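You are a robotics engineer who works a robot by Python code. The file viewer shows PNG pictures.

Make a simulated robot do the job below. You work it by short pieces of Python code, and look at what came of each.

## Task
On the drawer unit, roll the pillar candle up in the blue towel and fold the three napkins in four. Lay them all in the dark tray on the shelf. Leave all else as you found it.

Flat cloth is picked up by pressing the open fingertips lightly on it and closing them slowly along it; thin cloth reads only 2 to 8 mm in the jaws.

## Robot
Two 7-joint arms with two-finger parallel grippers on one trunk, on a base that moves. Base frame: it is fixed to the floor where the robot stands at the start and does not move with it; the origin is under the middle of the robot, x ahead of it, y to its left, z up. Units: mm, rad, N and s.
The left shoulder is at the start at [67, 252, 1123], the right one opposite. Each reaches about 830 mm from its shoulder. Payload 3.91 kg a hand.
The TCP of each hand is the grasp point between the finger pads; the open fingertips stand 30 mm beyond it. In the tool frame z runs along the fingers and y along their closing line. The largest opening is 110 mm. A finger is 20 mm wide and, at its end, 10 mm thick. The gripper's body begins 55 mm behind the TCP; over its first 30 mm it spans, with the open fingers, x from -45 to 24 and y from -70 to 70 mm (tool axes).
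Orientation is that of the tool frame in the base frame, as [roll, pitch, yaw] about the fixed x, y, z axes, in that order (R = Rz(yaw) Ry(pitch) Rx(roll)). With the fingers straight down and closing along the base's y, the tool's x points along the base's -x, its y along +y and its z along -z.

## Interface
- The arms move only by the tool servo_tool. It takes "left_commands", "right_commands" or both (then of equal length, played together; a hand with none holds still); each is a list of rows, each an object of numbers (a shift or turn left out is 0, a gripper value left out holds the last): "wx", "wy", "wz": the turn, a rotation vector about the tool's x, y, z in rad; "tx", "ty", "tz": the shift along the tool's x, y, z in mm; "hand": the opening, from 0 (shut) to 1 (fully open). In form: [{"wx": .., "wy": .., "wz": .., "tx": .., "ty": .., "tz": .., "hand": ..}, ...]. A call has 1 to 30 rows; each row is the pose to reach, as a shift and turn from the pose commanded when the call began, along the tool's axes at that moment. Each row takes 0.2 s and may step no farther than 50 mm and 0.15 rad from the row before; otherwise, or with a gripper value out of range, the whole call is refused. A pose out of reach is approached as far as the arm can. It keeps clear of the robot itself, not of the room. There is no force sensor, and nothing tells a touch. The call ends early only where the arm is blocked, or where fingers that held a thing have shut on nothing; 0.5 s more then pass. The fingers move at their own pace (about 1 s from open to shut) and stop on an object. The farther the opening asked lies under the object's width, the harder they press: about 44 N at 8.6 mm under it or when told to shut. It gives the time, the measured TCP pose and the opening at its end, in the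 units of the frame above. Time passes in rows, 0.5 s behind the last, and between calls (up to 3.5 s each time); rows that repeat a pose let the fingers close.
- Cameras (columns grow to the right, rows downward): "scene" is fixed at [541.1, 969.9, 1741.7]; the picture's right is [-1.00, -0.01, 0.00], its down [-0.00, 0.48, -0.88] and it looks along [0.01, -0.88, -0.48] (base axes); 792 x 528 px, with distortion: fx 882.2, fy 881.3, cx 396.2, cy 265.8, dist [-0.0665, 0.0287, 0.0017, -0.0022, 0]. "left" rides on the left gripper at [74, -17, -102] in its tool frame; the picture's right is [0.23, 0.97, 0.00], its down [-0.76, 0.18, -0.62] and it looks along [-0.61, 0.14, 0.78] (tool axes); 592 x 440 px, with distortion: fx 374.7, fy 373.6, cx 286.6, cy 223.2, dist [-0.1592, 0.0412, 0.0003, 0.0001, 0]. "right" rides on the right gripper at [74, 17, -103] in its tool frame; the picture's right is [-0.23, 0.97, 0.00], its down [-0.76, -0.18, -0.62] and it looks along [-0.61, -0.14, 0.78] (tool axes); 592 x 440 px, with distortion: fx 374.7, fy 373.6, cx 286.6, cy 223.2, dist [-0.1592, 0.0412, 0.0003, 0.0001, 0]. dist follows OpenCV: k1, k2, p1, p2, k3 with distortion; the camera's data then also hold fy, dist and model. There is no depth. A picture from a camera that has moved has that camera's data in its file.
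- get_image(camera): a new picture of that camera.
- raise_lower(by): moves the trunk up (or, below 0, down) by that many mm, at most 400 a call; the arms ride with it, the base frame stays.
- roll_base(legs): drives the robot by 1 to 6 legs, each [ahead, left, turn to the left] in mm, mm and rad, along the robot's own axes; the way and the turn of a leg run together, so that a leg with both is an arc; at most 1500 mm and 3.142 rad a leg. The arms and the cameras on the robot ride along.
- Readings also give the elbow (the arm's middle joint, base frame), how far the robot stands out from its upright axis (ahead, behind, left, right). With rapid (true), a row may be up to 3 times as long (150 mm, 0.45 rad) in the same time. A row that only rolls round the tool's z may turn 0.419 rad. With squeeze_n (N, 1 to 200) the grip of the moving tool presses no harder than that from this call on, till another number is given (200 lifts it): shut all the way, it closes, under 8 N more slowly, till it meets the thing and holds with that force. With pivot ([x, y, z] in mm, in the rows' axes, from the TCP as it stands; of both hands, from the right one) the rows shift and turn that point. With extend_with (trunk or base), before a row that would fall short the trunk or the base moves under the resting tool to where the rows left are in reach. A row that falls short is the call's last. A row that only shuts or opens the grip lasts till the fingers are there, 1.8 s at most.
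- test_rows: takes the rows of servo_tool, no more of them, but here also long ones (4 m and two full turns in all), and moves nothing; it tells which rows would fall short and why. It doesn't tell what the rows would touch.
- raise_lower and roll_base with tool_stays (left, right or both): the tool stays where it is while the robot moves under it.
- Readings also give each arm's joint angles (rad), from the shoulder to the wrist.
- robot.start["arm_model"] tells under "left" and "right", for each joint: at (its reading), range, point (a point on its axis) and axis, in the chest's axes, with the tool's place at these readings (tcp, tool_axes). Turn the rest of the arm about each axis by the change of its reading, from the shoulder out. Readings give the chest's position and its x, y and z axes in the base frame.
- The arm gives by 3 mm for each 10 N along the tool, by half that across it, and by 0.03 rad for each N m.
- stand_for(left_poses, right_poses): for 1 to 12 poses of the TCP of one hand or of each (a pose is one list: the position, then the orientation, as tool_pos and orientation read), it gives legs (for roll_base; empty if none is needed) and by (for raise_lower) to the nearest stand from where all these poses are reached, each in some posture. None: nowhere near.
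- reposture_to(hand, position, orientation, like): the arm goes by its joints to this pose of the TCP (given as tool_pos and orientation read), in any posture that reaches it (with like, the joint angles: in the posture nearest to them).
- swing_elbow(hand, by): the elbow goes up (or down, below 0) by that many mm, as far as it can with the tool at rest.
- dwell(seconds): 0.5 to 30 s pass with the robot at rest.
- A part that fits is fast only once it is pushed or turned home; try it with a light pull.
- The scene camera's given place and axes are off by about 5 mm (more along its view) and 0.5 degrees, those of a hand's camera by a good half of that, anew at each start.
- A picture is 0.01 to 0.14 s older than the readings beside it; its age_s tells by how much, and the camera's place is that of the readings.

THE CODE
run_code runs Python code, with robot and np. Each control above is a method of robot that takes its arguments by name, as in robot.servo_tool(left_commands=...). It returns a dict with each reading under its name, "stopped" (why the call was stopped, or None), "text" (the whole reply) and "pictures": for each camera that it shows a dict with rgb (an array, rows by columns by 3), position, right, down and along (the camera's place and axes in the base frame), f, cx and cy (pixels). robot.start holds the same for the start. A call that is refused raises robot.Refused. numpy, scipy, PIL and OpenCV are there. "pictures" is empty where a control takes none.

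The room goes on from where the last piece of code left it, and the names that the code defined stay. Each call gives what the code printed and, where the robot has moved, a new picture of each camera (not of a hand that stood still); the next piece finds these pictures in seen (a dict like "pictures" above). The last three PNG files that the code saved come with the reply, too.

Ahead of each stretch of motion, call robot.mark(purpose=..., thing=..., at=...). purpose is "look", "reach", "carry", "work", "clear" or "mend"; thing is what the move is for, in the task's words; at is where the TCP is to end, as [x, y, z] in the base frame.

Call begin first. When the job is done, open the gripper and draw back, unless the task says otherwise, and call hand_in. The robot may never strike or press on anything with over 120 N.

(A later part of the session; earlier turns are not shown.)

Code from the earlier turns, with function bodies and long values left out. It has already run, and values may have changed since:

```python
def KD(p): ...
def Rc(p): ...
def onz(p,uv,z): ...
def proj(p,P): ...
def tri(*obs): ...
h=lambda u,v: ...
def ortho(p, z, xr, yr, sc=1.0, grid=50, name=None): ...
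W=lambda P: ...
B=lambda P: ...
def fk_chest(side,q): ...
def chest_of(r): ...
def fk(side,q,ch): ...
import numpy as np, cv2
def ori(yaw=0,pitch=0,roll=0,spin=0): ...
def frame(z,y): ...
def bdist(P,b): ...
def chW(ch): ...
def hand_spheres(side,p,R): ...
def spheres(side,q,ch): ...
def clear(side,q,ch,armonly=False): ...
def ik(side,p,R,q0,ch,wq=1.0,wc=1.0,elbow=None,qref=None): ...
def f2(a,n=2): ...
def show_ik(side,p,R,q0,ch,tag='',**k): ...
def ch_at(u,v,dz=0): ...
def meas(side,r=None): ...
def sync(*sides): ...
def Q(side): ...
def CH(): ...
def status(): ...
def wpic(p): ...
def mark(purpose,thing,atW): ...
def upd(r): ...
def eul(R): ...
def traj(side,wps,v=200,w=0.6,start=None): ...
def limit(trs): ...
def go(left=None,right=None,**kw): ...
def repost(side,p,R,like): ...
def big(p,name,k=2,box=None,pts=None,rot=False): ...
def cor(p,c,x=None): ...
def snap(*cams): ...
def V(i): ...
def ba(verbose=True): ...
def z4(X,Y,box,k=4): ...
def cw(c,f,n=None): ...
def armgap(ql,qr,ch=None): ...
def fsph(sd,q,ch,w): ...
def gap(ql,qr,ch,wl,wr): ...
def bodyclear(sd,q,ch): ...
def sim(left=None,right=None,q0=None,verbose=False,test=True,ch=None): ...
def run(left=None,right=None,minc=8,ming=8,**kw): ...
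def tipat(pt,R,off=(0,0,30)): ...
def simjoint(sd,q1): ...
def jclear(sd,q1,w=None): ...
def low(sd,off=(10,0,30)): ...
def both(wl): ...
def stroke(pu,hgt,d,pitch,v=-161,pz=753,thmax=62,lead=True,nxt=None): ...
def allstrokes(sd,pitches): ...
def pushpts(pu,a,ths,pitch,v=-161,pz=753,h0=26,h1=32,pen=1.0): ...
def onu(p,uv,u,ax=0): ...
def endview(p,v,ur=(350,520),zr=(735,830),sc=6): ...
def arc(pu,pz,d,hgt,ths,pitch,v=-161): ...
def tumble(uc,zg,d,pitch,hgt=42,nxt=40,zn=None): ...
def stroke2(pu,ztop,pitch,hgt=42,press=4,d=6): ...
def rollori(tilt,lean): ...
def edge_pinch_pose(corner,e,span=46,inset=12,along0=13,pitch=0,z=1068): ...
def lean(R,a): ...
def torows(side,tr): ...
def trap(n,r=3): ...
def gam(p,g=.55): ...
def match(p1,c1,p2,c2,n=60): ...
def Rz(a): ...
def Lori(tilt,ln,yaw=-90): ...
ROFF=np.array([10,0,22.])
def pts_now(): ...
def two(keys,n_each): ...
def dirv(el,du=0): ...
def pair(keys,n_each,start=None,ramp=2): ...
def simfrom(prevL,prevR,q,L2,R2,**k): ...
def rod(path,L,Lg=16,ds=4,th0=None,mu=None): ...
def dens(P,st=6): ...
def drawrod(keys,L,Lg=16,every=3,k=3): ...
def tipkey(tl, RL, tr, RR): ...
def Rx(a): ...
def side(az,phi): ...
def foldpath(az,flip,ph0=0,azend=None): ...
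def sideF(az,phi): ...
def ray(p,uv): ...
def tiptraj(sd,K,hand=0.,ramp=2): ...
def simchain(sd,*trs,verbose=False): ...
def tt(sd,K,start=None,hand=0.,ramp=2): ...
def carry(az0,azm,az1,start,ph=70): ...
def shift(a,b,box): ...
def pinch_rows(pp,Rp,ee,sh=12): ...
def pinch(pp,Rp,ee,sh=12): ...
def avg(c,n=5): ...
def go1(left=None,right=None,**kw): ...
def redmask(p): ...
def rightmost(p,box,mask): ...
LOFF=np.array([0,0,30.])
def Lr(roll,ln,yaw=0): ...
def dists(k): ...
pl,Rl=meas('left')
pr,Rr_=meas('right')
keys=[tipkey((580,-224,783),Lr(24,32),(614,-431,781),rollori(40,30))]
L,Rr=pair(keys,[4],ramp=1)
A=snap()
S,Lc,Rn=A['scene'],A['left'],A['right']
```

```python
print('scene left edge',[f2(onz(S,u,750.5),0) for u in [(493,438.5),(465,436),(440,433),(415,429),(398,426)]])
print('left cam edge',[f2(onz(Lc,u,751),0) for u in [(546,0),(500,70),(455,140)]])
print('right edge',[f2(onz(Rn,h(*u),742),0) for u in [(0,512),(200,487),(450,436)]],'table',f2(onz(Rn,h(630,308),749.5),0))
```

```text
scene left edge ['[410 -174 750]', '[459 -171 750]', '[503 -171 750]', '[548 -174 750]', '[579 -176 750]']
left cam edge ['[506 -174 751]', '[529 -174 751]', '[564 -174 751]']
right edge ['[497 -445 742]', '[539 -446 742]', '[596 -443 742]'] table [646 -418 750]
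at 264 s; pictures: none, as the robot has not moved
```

```python
keys=[tipkey((552,-227,840),Lr(24,34),(572,-430,838),rollori(38,32)),
      tipkey((527,-227,872),Lr(22,32),(528,-431,873),rollori(36,28)),
      tipkey((492,-227,854),Lr(18,24),(492,-431,854),rollori(34,26)),
      tipkey((452,-227,806),Lr(12,14),(449,-431,805),rollori(32,25))]
print([dists(k) for k in keys])
L,Rr=pair(keys,[3,3,3,4])
mark('work','red napkin',Rr[-1][0])
run(L,Rr)
A=snap()
big(gam(A['scene'],.7),'s.png',4,(380,300,600,480)); big(gam(A['left'],.7),'l.png',2); big(gam(A['right'],.7),'r.png',2)
```

```text
[[211, 197, 201], [211, 197, 201], [210, 197, 201], [208, 197, 200]]
sim left 13 rows; end q [2.06 0.16 -1.89 1.81 1.20 -1.08 1.75] el [397 112 1112] err 0.0 margin (0.56, 2, 12) {'shelf': (26, 1)}
sim right 13 rows; end q [2.09 1.34 -2.11 2.13 -1.67 0.45 -0.98] el [167 -736 1110] err 0.1 margin (0.39, 4, 12) {'shelf': (38, 3), 'tray': (65, 4)}
  arm gap (150, 12)
t 267.2 stopped None chest [46 -166 1131] pitch 28.1
  left [444.9 -220.3 833.8] z [0.24 -0.21 -0.95] y [0.05 0.98 -0.20] w 2.3 dcmd [-0.0 0.5 -0.7] 0.004 q [2.05 0.17 -1.89 1.81 1.19 -1.09 1.74] el [396 113 1109] {'shelf': 58}
  right [438.1 -446.1 828.1] z [0.35 0.53 -0.77] y [0.91 0.00 0.42] w 1.7 dcmd [-0.1 0.8 0.0] 0.006 q [2.14 1.33 -2.16 2.13 -1.66 0.45 -0.99] el [170 -735 1113] {}
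pics # 85
at 267 s; pictures: scene, right, left, s.png, l.png, r.png
```

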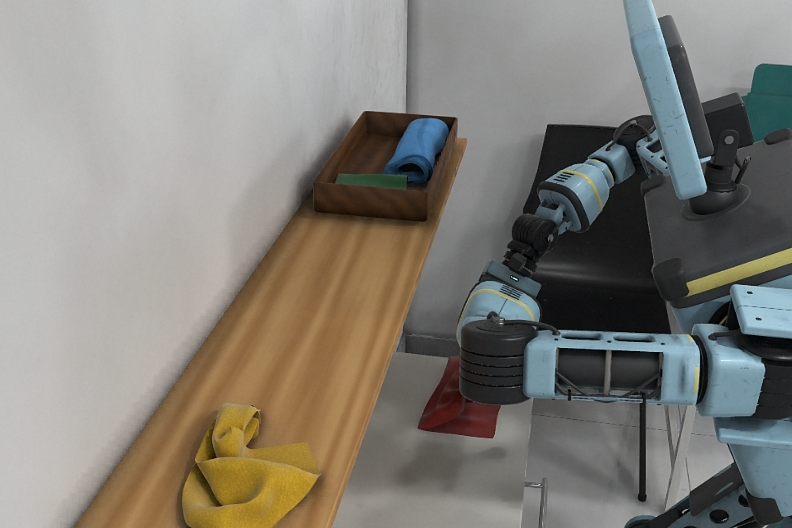

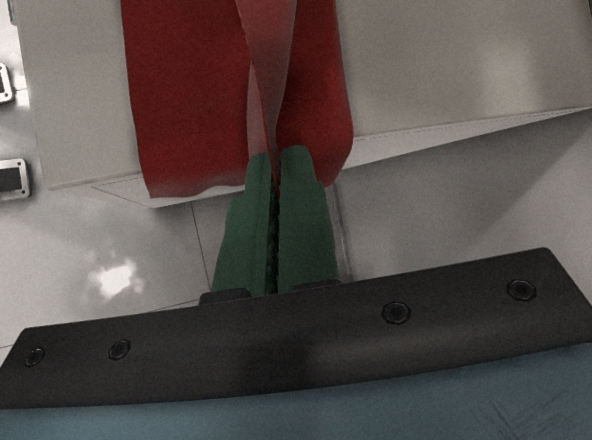

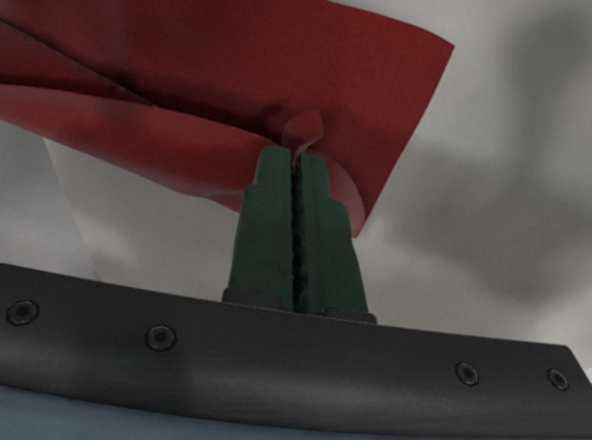

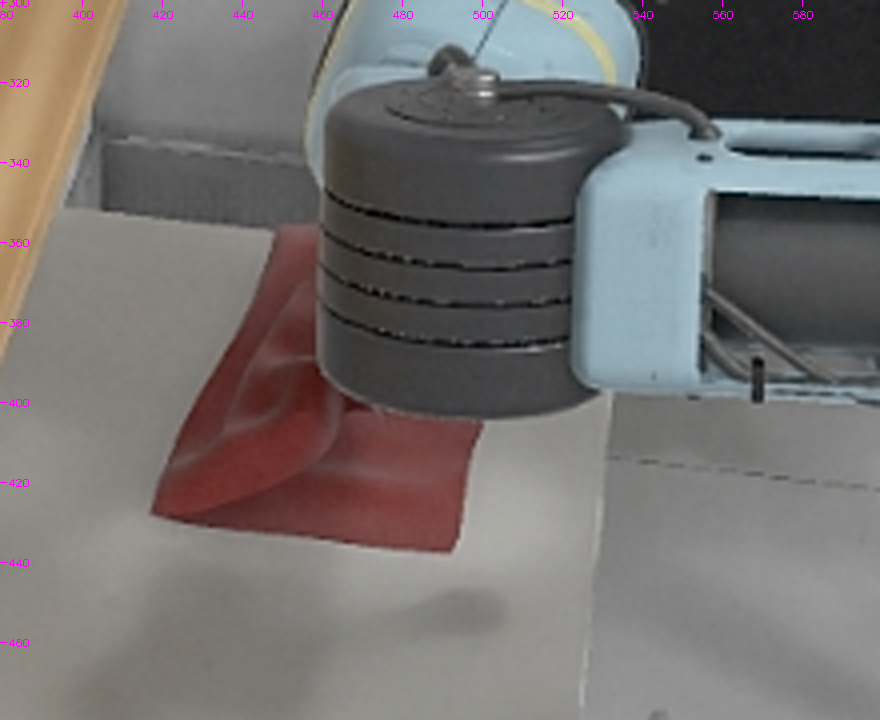

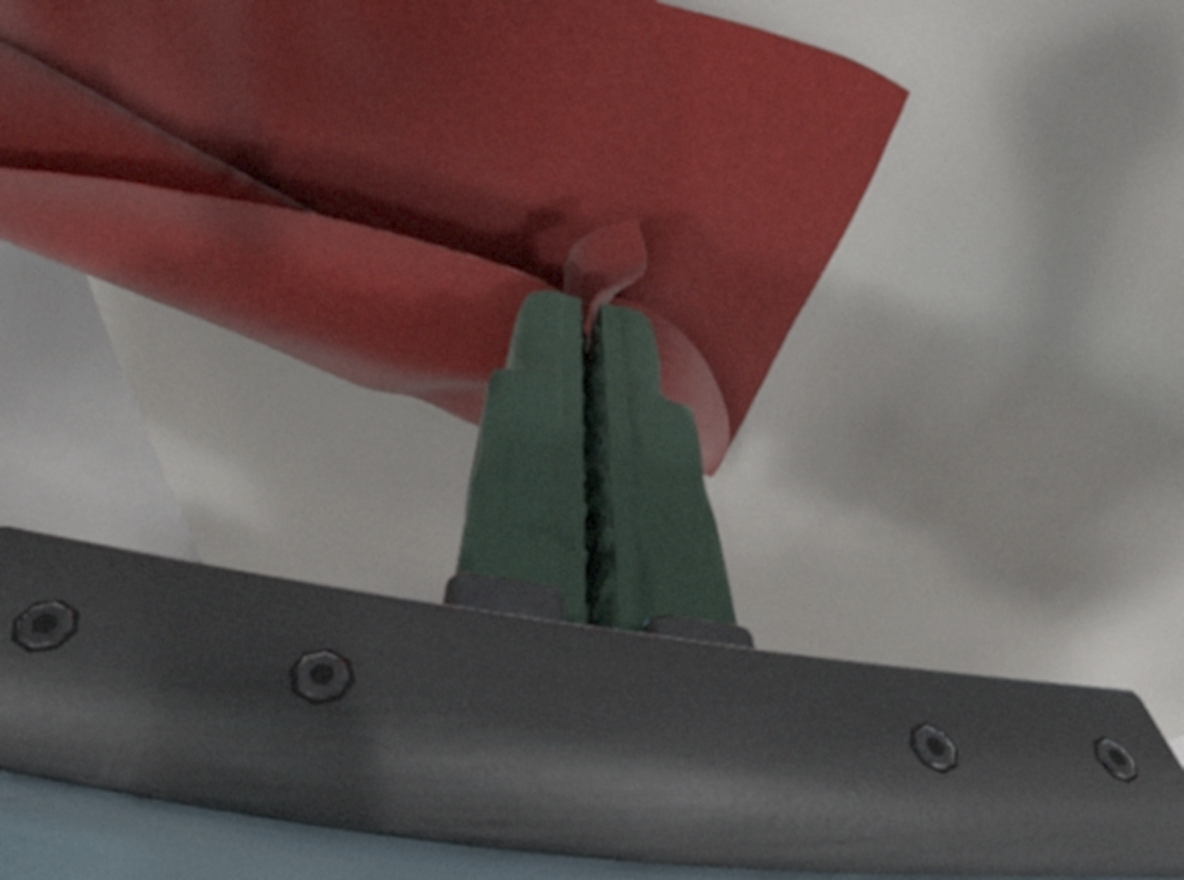

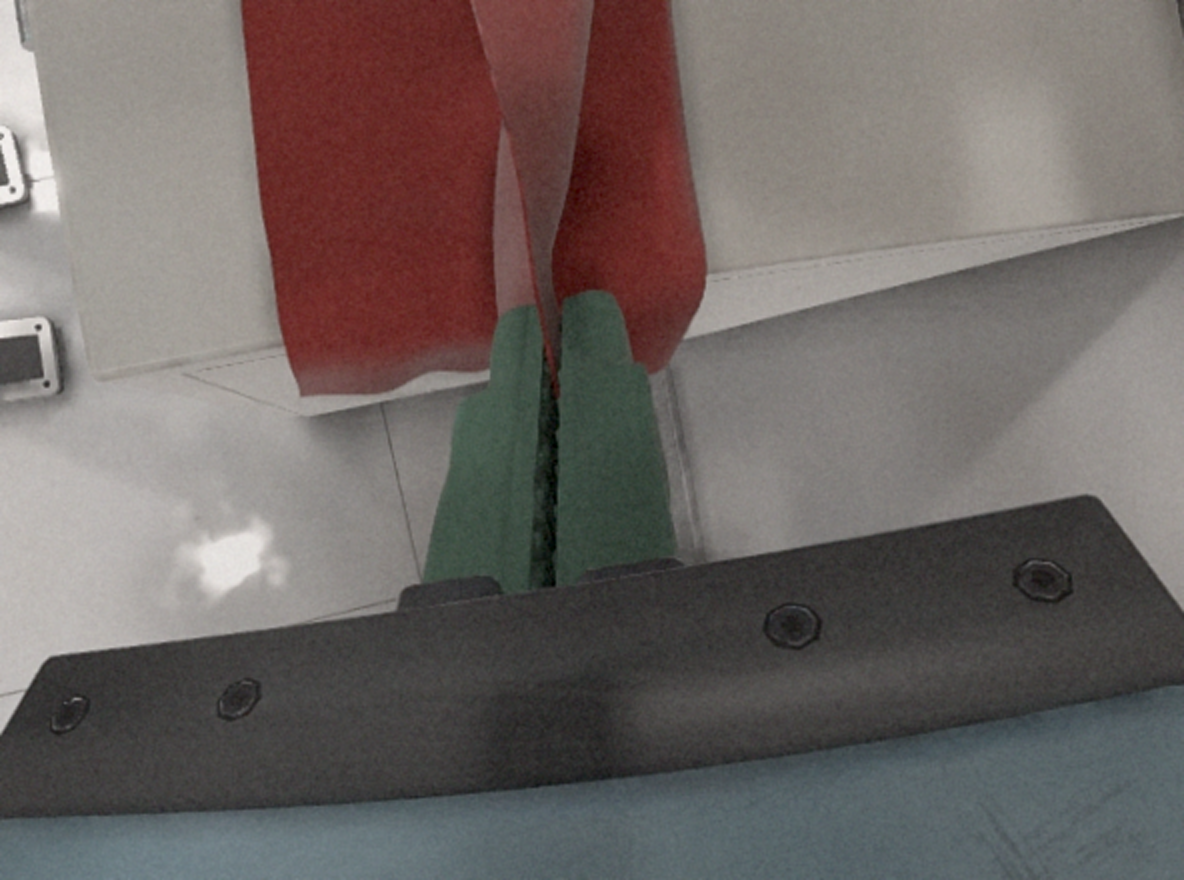

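```python
S,Lc,Rn=A['scene'],A['left'],A['right']
print('left',[f2(onz(Lc,h(*u),751),0) for u in [(909,93),(830,52),(660,3),(800,320),(712,476)]])
print('right',[f2(onz(Rn,h(*u),751),0) for u in [(283,345),(262,200),(242,0)]],f2(onz(Rn,h(300,395),730),0),'fold',[f2(onz(Rn,h(*u),756),0) for u in [(706,275),(670,0)]],'edge',f2(onz(Rn,h(200,355),749.5),0))
print('scene',[f2(onz(S,u,751),0) for u in [(493,438),(417,428)]])
print('O bit',[f2(onu(Lc,h(*u),445,0),0) for u in [(640,222),(647,265),(567,262)]])
```

```text
left ['[407 -179 751]', '[404 -197 751]', '[405 -233 751]', '[471 -177 751]', '[543 -178 751]']
right ['[392 -417 751]', '[394 -380 751]', '[398 -326 751]'] [393 -430 730] fold ['[510 -418 756]', '[517 -336 756]'] edge [372 -415 750]
scene ['[410 -174 751]', '[545 -176 751]']
O bit ['[445 -224 769]', '[445 -219 783]', '[445 -235 790]']
at 267 s; pictures: none, as the robot has not moved
```

```python
keys=[tipkey((478,-227,838),Lr(16,20),(484,-431,832),rollori(33,25)),
      tipkey((496,-227,854),Lr(18,24),(516,-431,846),rollori(34,26))]
L,Rr=pair(keys,[2,2],ramp=1); print([dists(k) for k in keys])
st=(L[-1][0]+L[-1][1]@LOFF,L[-1][1],Rr[-1][0]+Rr[-1][1]@ROFF,Rr[-1][1])
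keys=[tipkey((456,-227,808),Lr(12,14),(476,-430,803),rollori(32,25)),
      tipkey((425,-227,773),Lr(6,6),(434,-429,762),rollori(31,28))]
L2,R2=pair(keys,[4,4],start=st,ramp=1); print([dists(k) for k in keys])
run(L+L2,Rr+R2)
A=snap()
big(gam(A['scene'],.7),'s.png',4,(380,300,600,480)); big(gam(A['left'],.7),'l.png',2); big(gam(A['right'],.7),'r.png',2)
```

```text
[[209, 197, 200], [210, 197, 201]]
[[208, 196, 199], [205, 195, 198]]
sim left 12 rows; end q [2.00 0.09 -1.90 1.72 1.33 -1.16 1.69] el [396 88 1091] err 0.0 margin (0.49, 2, 11) {'shelf': (51, 3)}
sim right 12 rows; end q [1.95 1.32 -2.13 2.13 -2.04 0.33 -0.73] el [170 -734 1095] err 0.2 margin (0.38, 4, 11) {'shelf': (63, 3), 'unit': (74, 11)}
  arm gap (132, 11)
t 270.2 stopped None chest [46 -166 1132] pitch 28.1
  left [422.7 -224.2 802.3] z [0.10 -0.11 -0.99] y [0.01 0.99 -0.10] w 2.3 dcmd [0.8 -0.3 -0.4] 0.001 q [2.01 0.09 -1.92 1.71 1.34 -1.14 1.70] el [397 86 1095] {'shelf': 57}
  right [422.0 -443.6 785.5] z [0.40 0.52 -0.76] y [0.88 -0.00 0.47] w 1.7 dcmd [0.1 0.8 0.8] 0.001 q [1.95 1.32 -2.12 2.13 -2.04 0.33 -0.73] el [169 -734 1094] {}
pics # 86
at 270 s; pictures: scene, right, left, s.png, l.png, r.png
```

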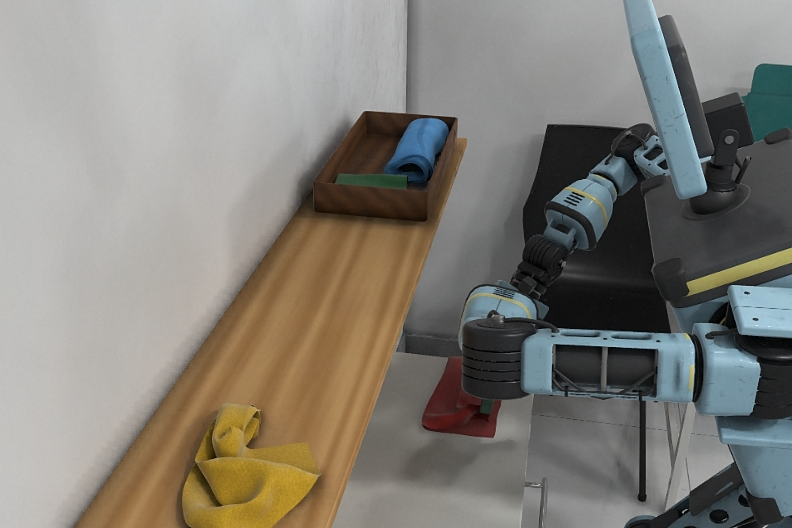

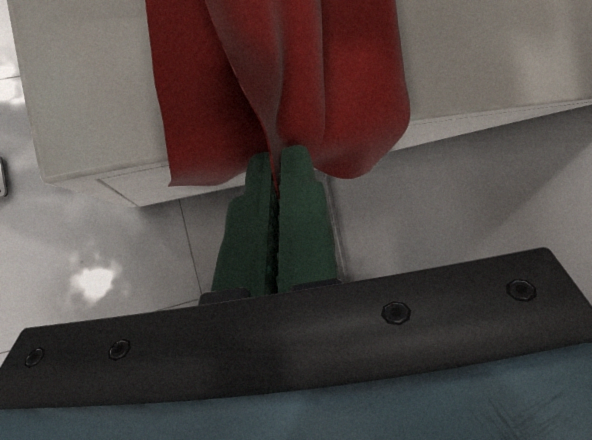

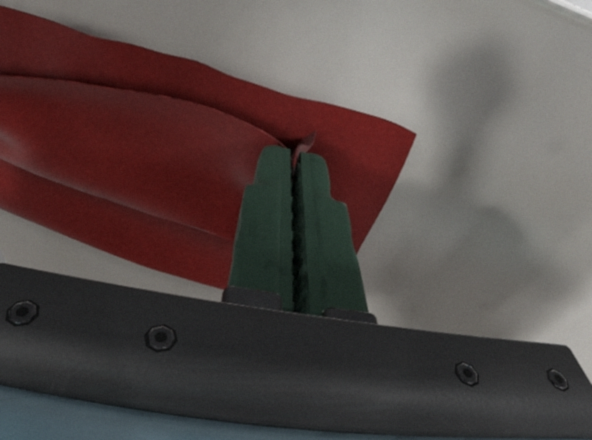

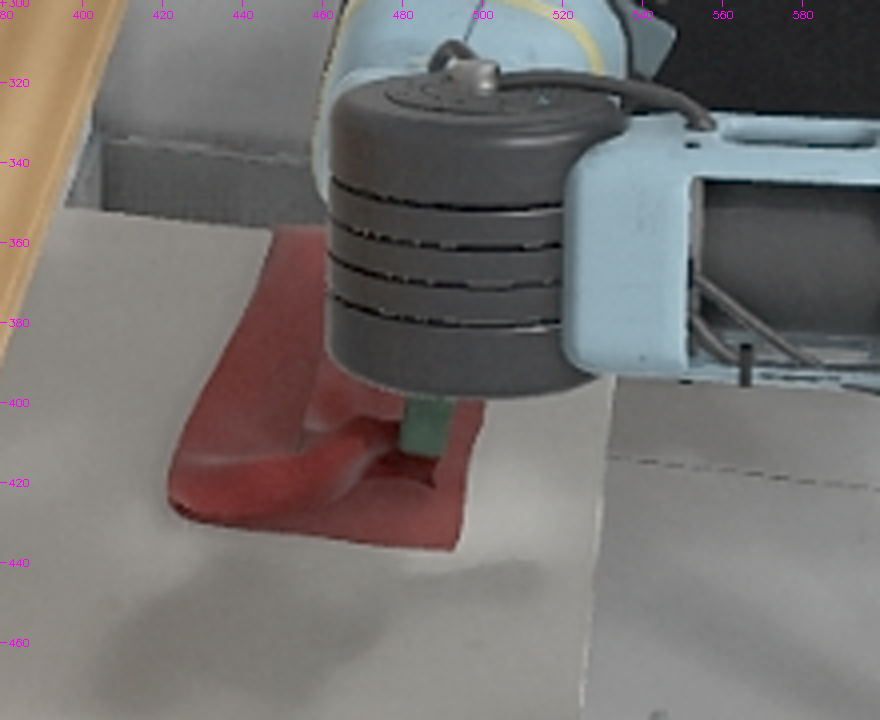

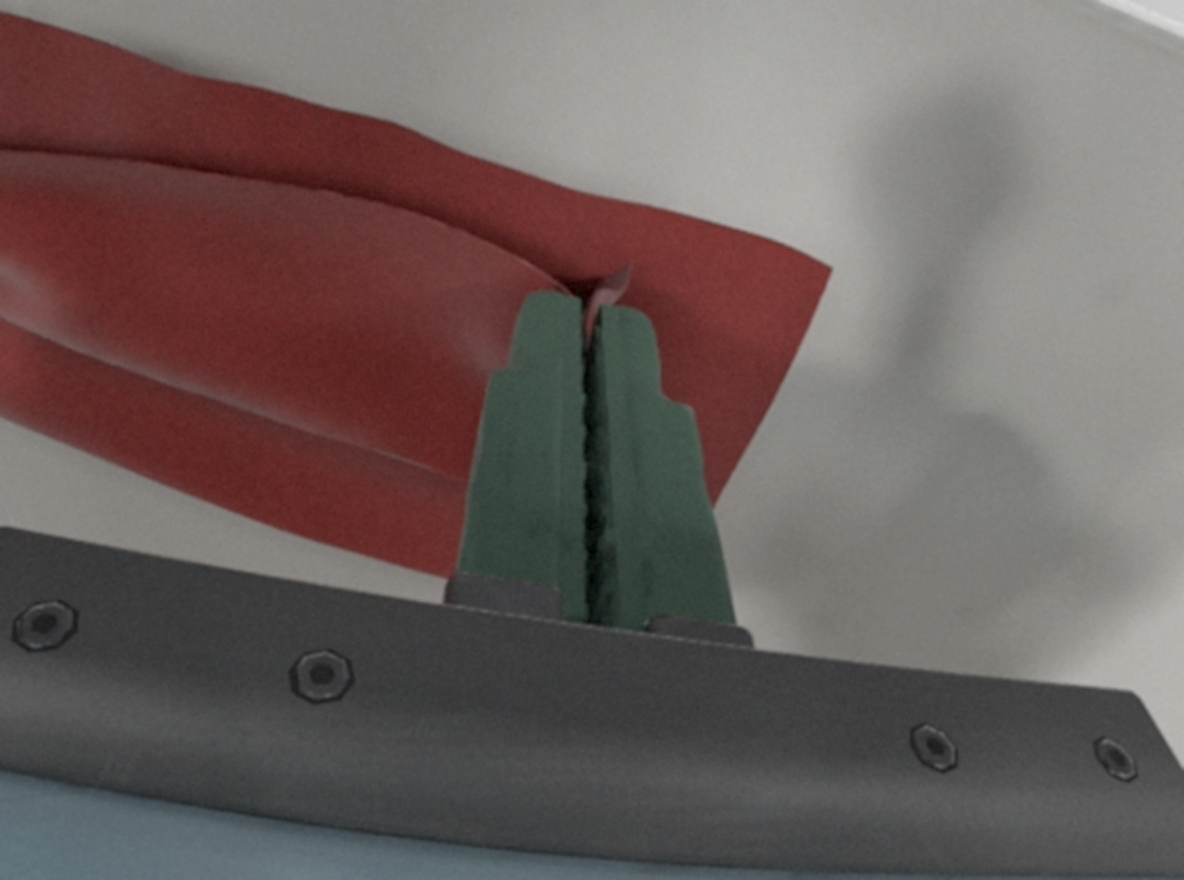

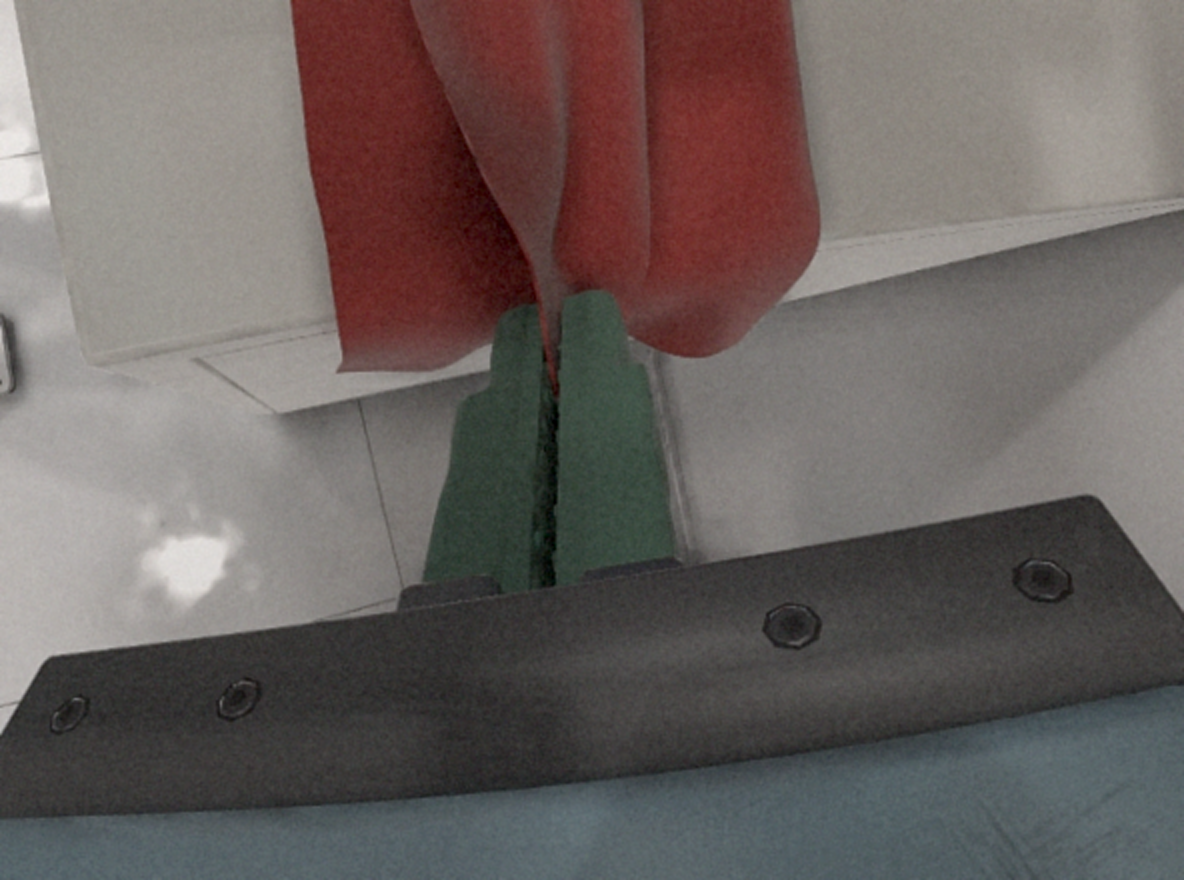

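```python
keys=[tipkey((470,-227,826),Lr(14,18),(470,-431,815),rollori(32,26)),
      tipkey((527,-227,870),Lr(22,32),(529,-431,858),rollori(36,28)),
      tipkey((562,-226,826),Lr(24,35),(582,-430,812),rollori(39,31))]
L,Rr=pair(keys,[3,3,4],ramp=1); print([dists(k) for k in keys])
st=(L[-1][0]+L[-1][1]@LOFF,L[-1][1],Rr[-1][0]+Rr[-1][1]@ROFF,Rr[-1][1])
keys=[tipkey((527,-228,870),Lr(22,32),(532,-431,855),rollori(36,28)),
      tipkey((492,-228,852),Lr(18,24),(503,-431,841),rollori(34,26)),
      tipkey((454,-227,806),Lr(12,14),(467,-431,803),rollori(32,25))]
L2,R2=pair(keys,[4,3,4],start=st,ramp=1); print([dists(k) for k in keys])
mark('mend','red napkin',R2[-1][0])
run(L+L2,Rr+R2)
A=snap()
big(gam(A['scene'],.7),'s.png',4,(380,300,600,480)); big(gam(A['left'],.7),'l.png',2); big(gam(A['right'],.7),'r.png',2)
```

```text
[[208, 197, 200], [209, 198, 201], [211, 198, 202]]
[[208, 197, 200], [208, 196, 199], [209, 197, 200]]
sim left 21 rows; end q [2.06 0.16 -1.89 1.81 1.20 -1.08 1.74] el [397 112 1111] err 0.0 margin (0.51, 2, 0) {'shelf': (29, 8)}
sim right 21 rows; end q [2.02 1.30 -2.02 2.07 -1.62 0.47 -1.03] el [179 -732 1105] err 0.2 margin (0.38, 4, 0) {'shelf': (35, 7), 'tray': (63, 7)}
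  arm gap (136, 0)
t 275.1 stopped None chest [46 -166 1133] pitch 27.9
  left [446.8 -220.4 833.4] z [0.24 -0.21 -0.95] y [0.05 0.98 -0.20] w 2.3 dcmd [-0.1 0.4 -1.1] 0.001 q [2.05 0.16 -1.90 1.80 1.20 -1.07 1.74] el [396 112 1112] {'shelf': 56}
  right [456.4 -446.6 826.1] z [0.35 0.54 -0.77] y [0.91 0.00 0.42] w 1.7 dcmd [0.2 0.3 0.0] 0.008 q [2.06 1.29 -2.08 2.06 -1.59 0.45 -1.05] el [181 -731 1109] {}
pics # 87
at 275 s; pictures: scene, right, left, s.png, l.png, r.png
```

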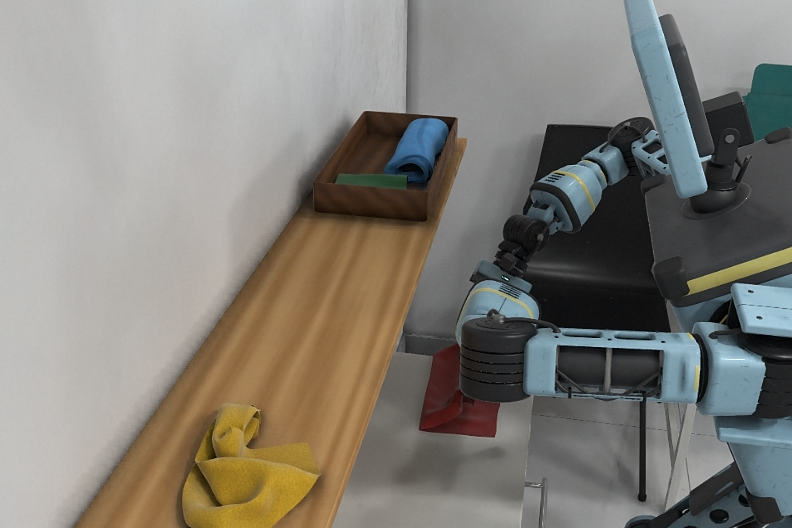

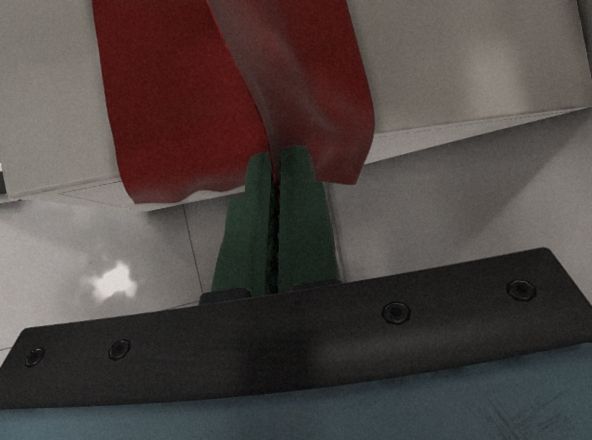

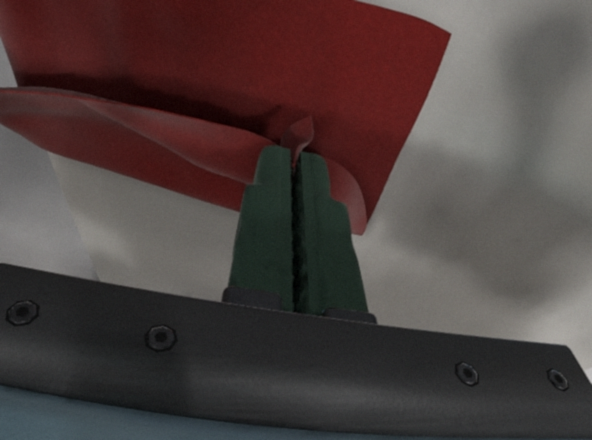

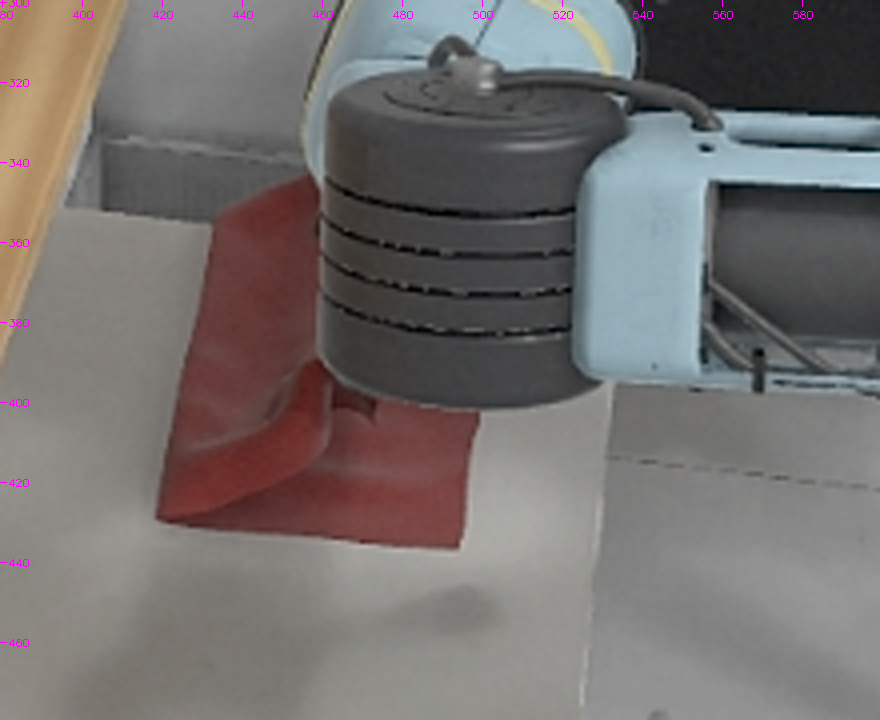

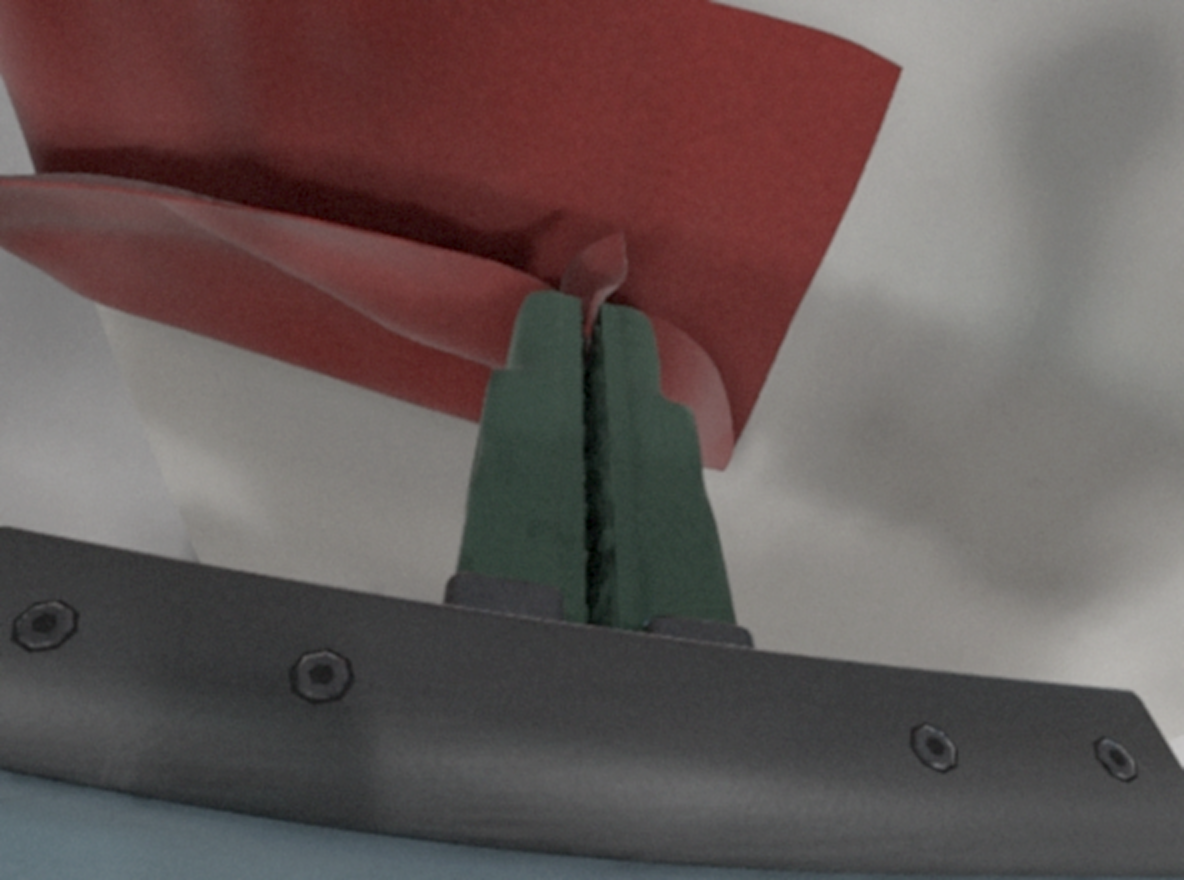

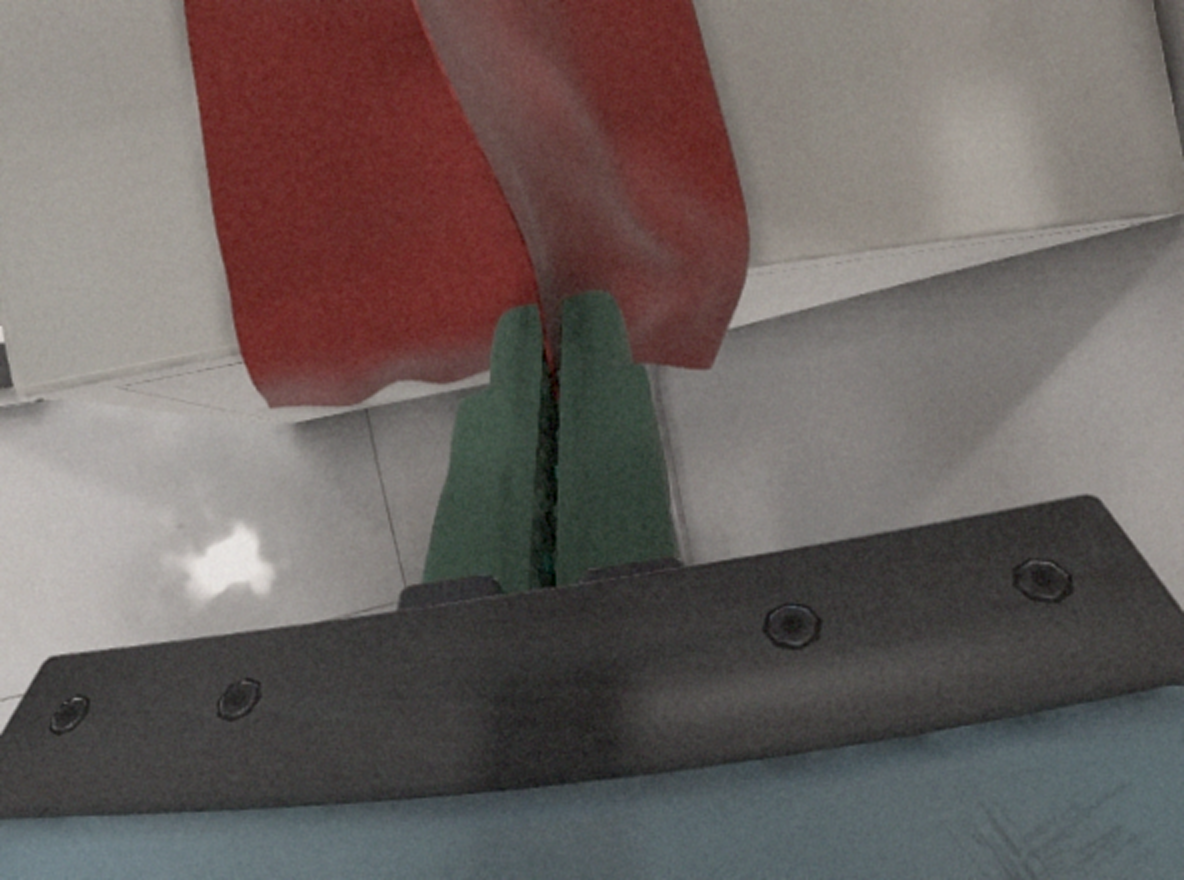

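```python
import inspect
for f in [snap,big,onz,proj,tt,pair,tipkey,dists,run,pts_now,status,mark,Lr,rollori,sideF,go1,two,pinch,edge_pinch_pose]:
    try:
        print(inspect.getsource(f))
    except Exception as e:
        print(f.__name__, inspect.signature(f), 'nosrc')
status()
```

```text
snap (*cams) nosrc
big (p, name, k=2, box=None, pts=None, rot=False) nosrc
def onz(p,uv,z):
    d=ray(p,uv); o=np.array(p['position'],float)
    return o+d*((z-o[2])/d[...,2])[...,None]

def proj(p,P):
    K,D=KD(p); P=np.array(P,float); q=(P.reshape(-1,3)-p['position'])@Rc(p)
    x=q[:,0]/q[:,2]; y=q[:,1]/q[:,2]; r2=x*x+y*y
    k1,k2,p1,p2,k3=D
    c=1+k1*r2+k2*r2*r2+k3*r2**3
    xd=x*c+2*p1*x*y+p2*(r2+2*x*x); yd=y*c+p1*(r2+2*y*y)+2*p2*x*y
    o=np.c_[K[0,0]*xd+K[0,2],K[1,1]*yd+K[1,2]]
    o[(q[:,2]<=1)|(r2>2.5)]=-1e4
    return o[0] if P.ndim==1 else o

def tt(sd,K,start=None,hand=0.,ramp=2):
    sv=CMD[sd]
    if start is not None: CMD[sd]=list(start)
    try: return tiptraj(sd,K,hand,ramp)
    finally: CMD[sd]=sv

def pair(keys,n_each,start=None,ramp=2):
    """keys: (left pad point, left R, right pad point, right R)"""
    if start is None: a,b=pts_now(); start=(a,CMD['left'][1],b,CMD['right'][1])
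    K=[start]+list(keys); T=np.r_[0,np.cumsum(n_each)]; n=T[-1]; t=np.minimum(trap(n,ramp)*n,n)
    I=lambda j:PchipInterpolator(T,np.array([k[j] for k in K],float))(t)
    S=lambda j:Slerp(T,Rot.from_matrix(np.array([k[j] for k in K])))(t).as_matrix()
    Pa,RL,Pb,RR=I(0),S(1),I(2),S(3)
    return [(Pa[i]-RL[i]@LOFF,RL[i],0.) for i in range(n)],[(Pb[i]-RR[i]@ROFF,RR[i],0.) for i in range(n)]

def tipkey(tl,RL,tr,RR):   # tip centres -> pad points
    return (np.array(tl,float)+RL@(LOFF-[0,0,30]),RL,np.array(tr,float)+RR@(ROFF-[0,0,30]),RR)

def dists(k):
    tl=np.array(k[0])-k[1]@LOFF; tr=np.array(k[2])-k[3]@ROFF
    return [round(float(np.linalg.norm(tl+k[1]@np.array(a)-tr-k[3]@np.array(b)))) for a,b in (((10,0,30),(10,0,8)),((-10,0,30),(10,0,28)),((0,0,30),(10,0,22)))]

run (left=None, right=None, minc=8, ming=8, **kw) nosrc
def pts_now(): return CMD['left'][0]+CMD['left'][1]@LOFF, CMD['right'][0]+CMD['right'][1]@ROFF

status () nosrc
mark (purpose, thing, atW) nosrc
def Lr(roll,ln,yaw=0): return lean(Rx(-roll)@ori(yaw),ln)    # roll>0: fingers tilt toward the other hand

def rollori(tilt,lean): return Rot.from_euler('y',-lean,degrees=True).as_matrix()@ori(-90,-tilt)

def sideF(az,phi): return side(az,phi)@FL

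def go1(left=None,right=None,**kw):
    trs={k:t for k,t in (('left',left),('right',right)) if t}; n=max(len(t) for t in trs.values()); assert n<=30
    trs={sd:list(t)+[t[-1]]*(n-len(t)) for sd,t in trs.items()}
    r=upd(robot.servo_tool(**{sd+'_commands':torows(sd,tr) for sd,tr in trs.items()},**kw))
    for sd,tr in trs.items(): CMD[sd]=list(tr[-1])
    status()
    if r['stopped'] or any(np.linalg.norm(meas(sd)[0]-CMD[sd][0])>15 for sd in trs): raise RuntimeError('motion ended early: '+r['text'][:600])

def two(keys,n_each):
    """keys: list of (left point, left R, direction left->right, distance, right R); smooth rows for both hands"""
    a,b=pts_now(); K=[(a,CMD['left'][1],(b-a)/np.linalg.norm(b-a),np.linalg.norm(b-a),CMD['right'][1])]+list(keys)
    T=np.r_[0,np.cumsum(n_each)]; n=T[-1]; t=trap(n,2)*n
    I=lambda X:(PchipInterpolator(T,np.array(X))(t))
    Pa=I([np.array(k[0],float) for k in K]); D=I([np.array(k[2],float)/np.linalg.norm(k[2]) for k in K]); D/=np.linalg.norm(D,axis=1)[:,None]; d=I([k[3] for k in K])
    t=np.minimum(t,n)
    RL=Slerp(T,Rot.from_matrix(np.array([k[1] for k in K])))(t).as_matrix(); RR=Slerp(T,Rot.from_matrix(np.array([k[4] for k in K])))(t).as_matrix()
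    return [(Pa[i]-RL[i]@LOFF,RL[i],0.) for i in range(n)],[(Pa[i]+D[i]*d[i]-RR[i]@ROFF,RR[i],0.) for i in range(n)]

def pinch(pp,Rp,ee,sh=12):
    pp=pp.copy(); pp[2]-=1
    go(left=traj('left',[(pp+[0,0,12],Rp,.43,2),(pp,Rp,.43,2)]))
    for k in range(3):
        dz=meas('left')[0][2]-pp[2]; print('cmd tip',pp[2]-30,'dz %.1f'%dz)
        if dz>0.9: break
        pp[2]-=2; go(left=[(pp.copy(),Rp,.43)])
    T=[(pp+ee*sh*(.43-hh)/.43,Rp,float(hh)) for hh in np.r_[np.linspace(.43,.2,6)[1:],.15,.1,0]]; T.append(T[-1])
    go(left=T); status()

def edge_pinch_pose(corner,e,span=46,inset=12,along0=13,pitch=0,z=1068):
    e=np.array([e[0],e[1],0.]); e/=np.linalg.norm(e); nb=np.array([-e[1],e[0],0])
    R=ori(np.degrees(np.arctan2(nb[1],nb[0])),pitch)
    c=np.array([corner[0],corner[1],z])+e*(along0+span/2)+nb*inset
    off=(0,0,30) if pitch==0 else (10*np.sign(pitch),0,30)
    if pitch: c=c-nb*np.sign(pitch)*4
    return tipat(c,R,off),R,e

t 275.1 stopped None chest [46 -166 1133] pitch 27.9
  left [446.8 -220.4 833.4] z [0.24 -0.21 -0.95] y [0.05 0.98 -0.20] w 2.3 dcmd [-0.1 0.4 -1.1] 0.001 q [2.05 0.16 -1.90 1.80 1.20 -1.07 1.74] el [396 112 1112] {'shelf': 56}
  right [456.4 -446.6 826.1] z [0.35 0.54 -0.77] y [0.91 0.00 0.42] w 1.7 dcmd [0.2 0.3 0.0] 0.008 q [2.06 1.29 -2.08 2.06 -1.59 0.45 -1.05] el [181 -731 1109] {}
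at 275 s; pictures: none, as the robot has not moved
```

```python
A=snap('scene','left','right')
print(A.keys())
big(A['left'],'l.png',2); big(A['right'],'r.png',2); big(A['scene'],'s.png',2)
```

```text
pics # 88
dict_keys(['scene', 'left', 'right'])
at 275 s; pictures: l.png, r.png, s.png
```

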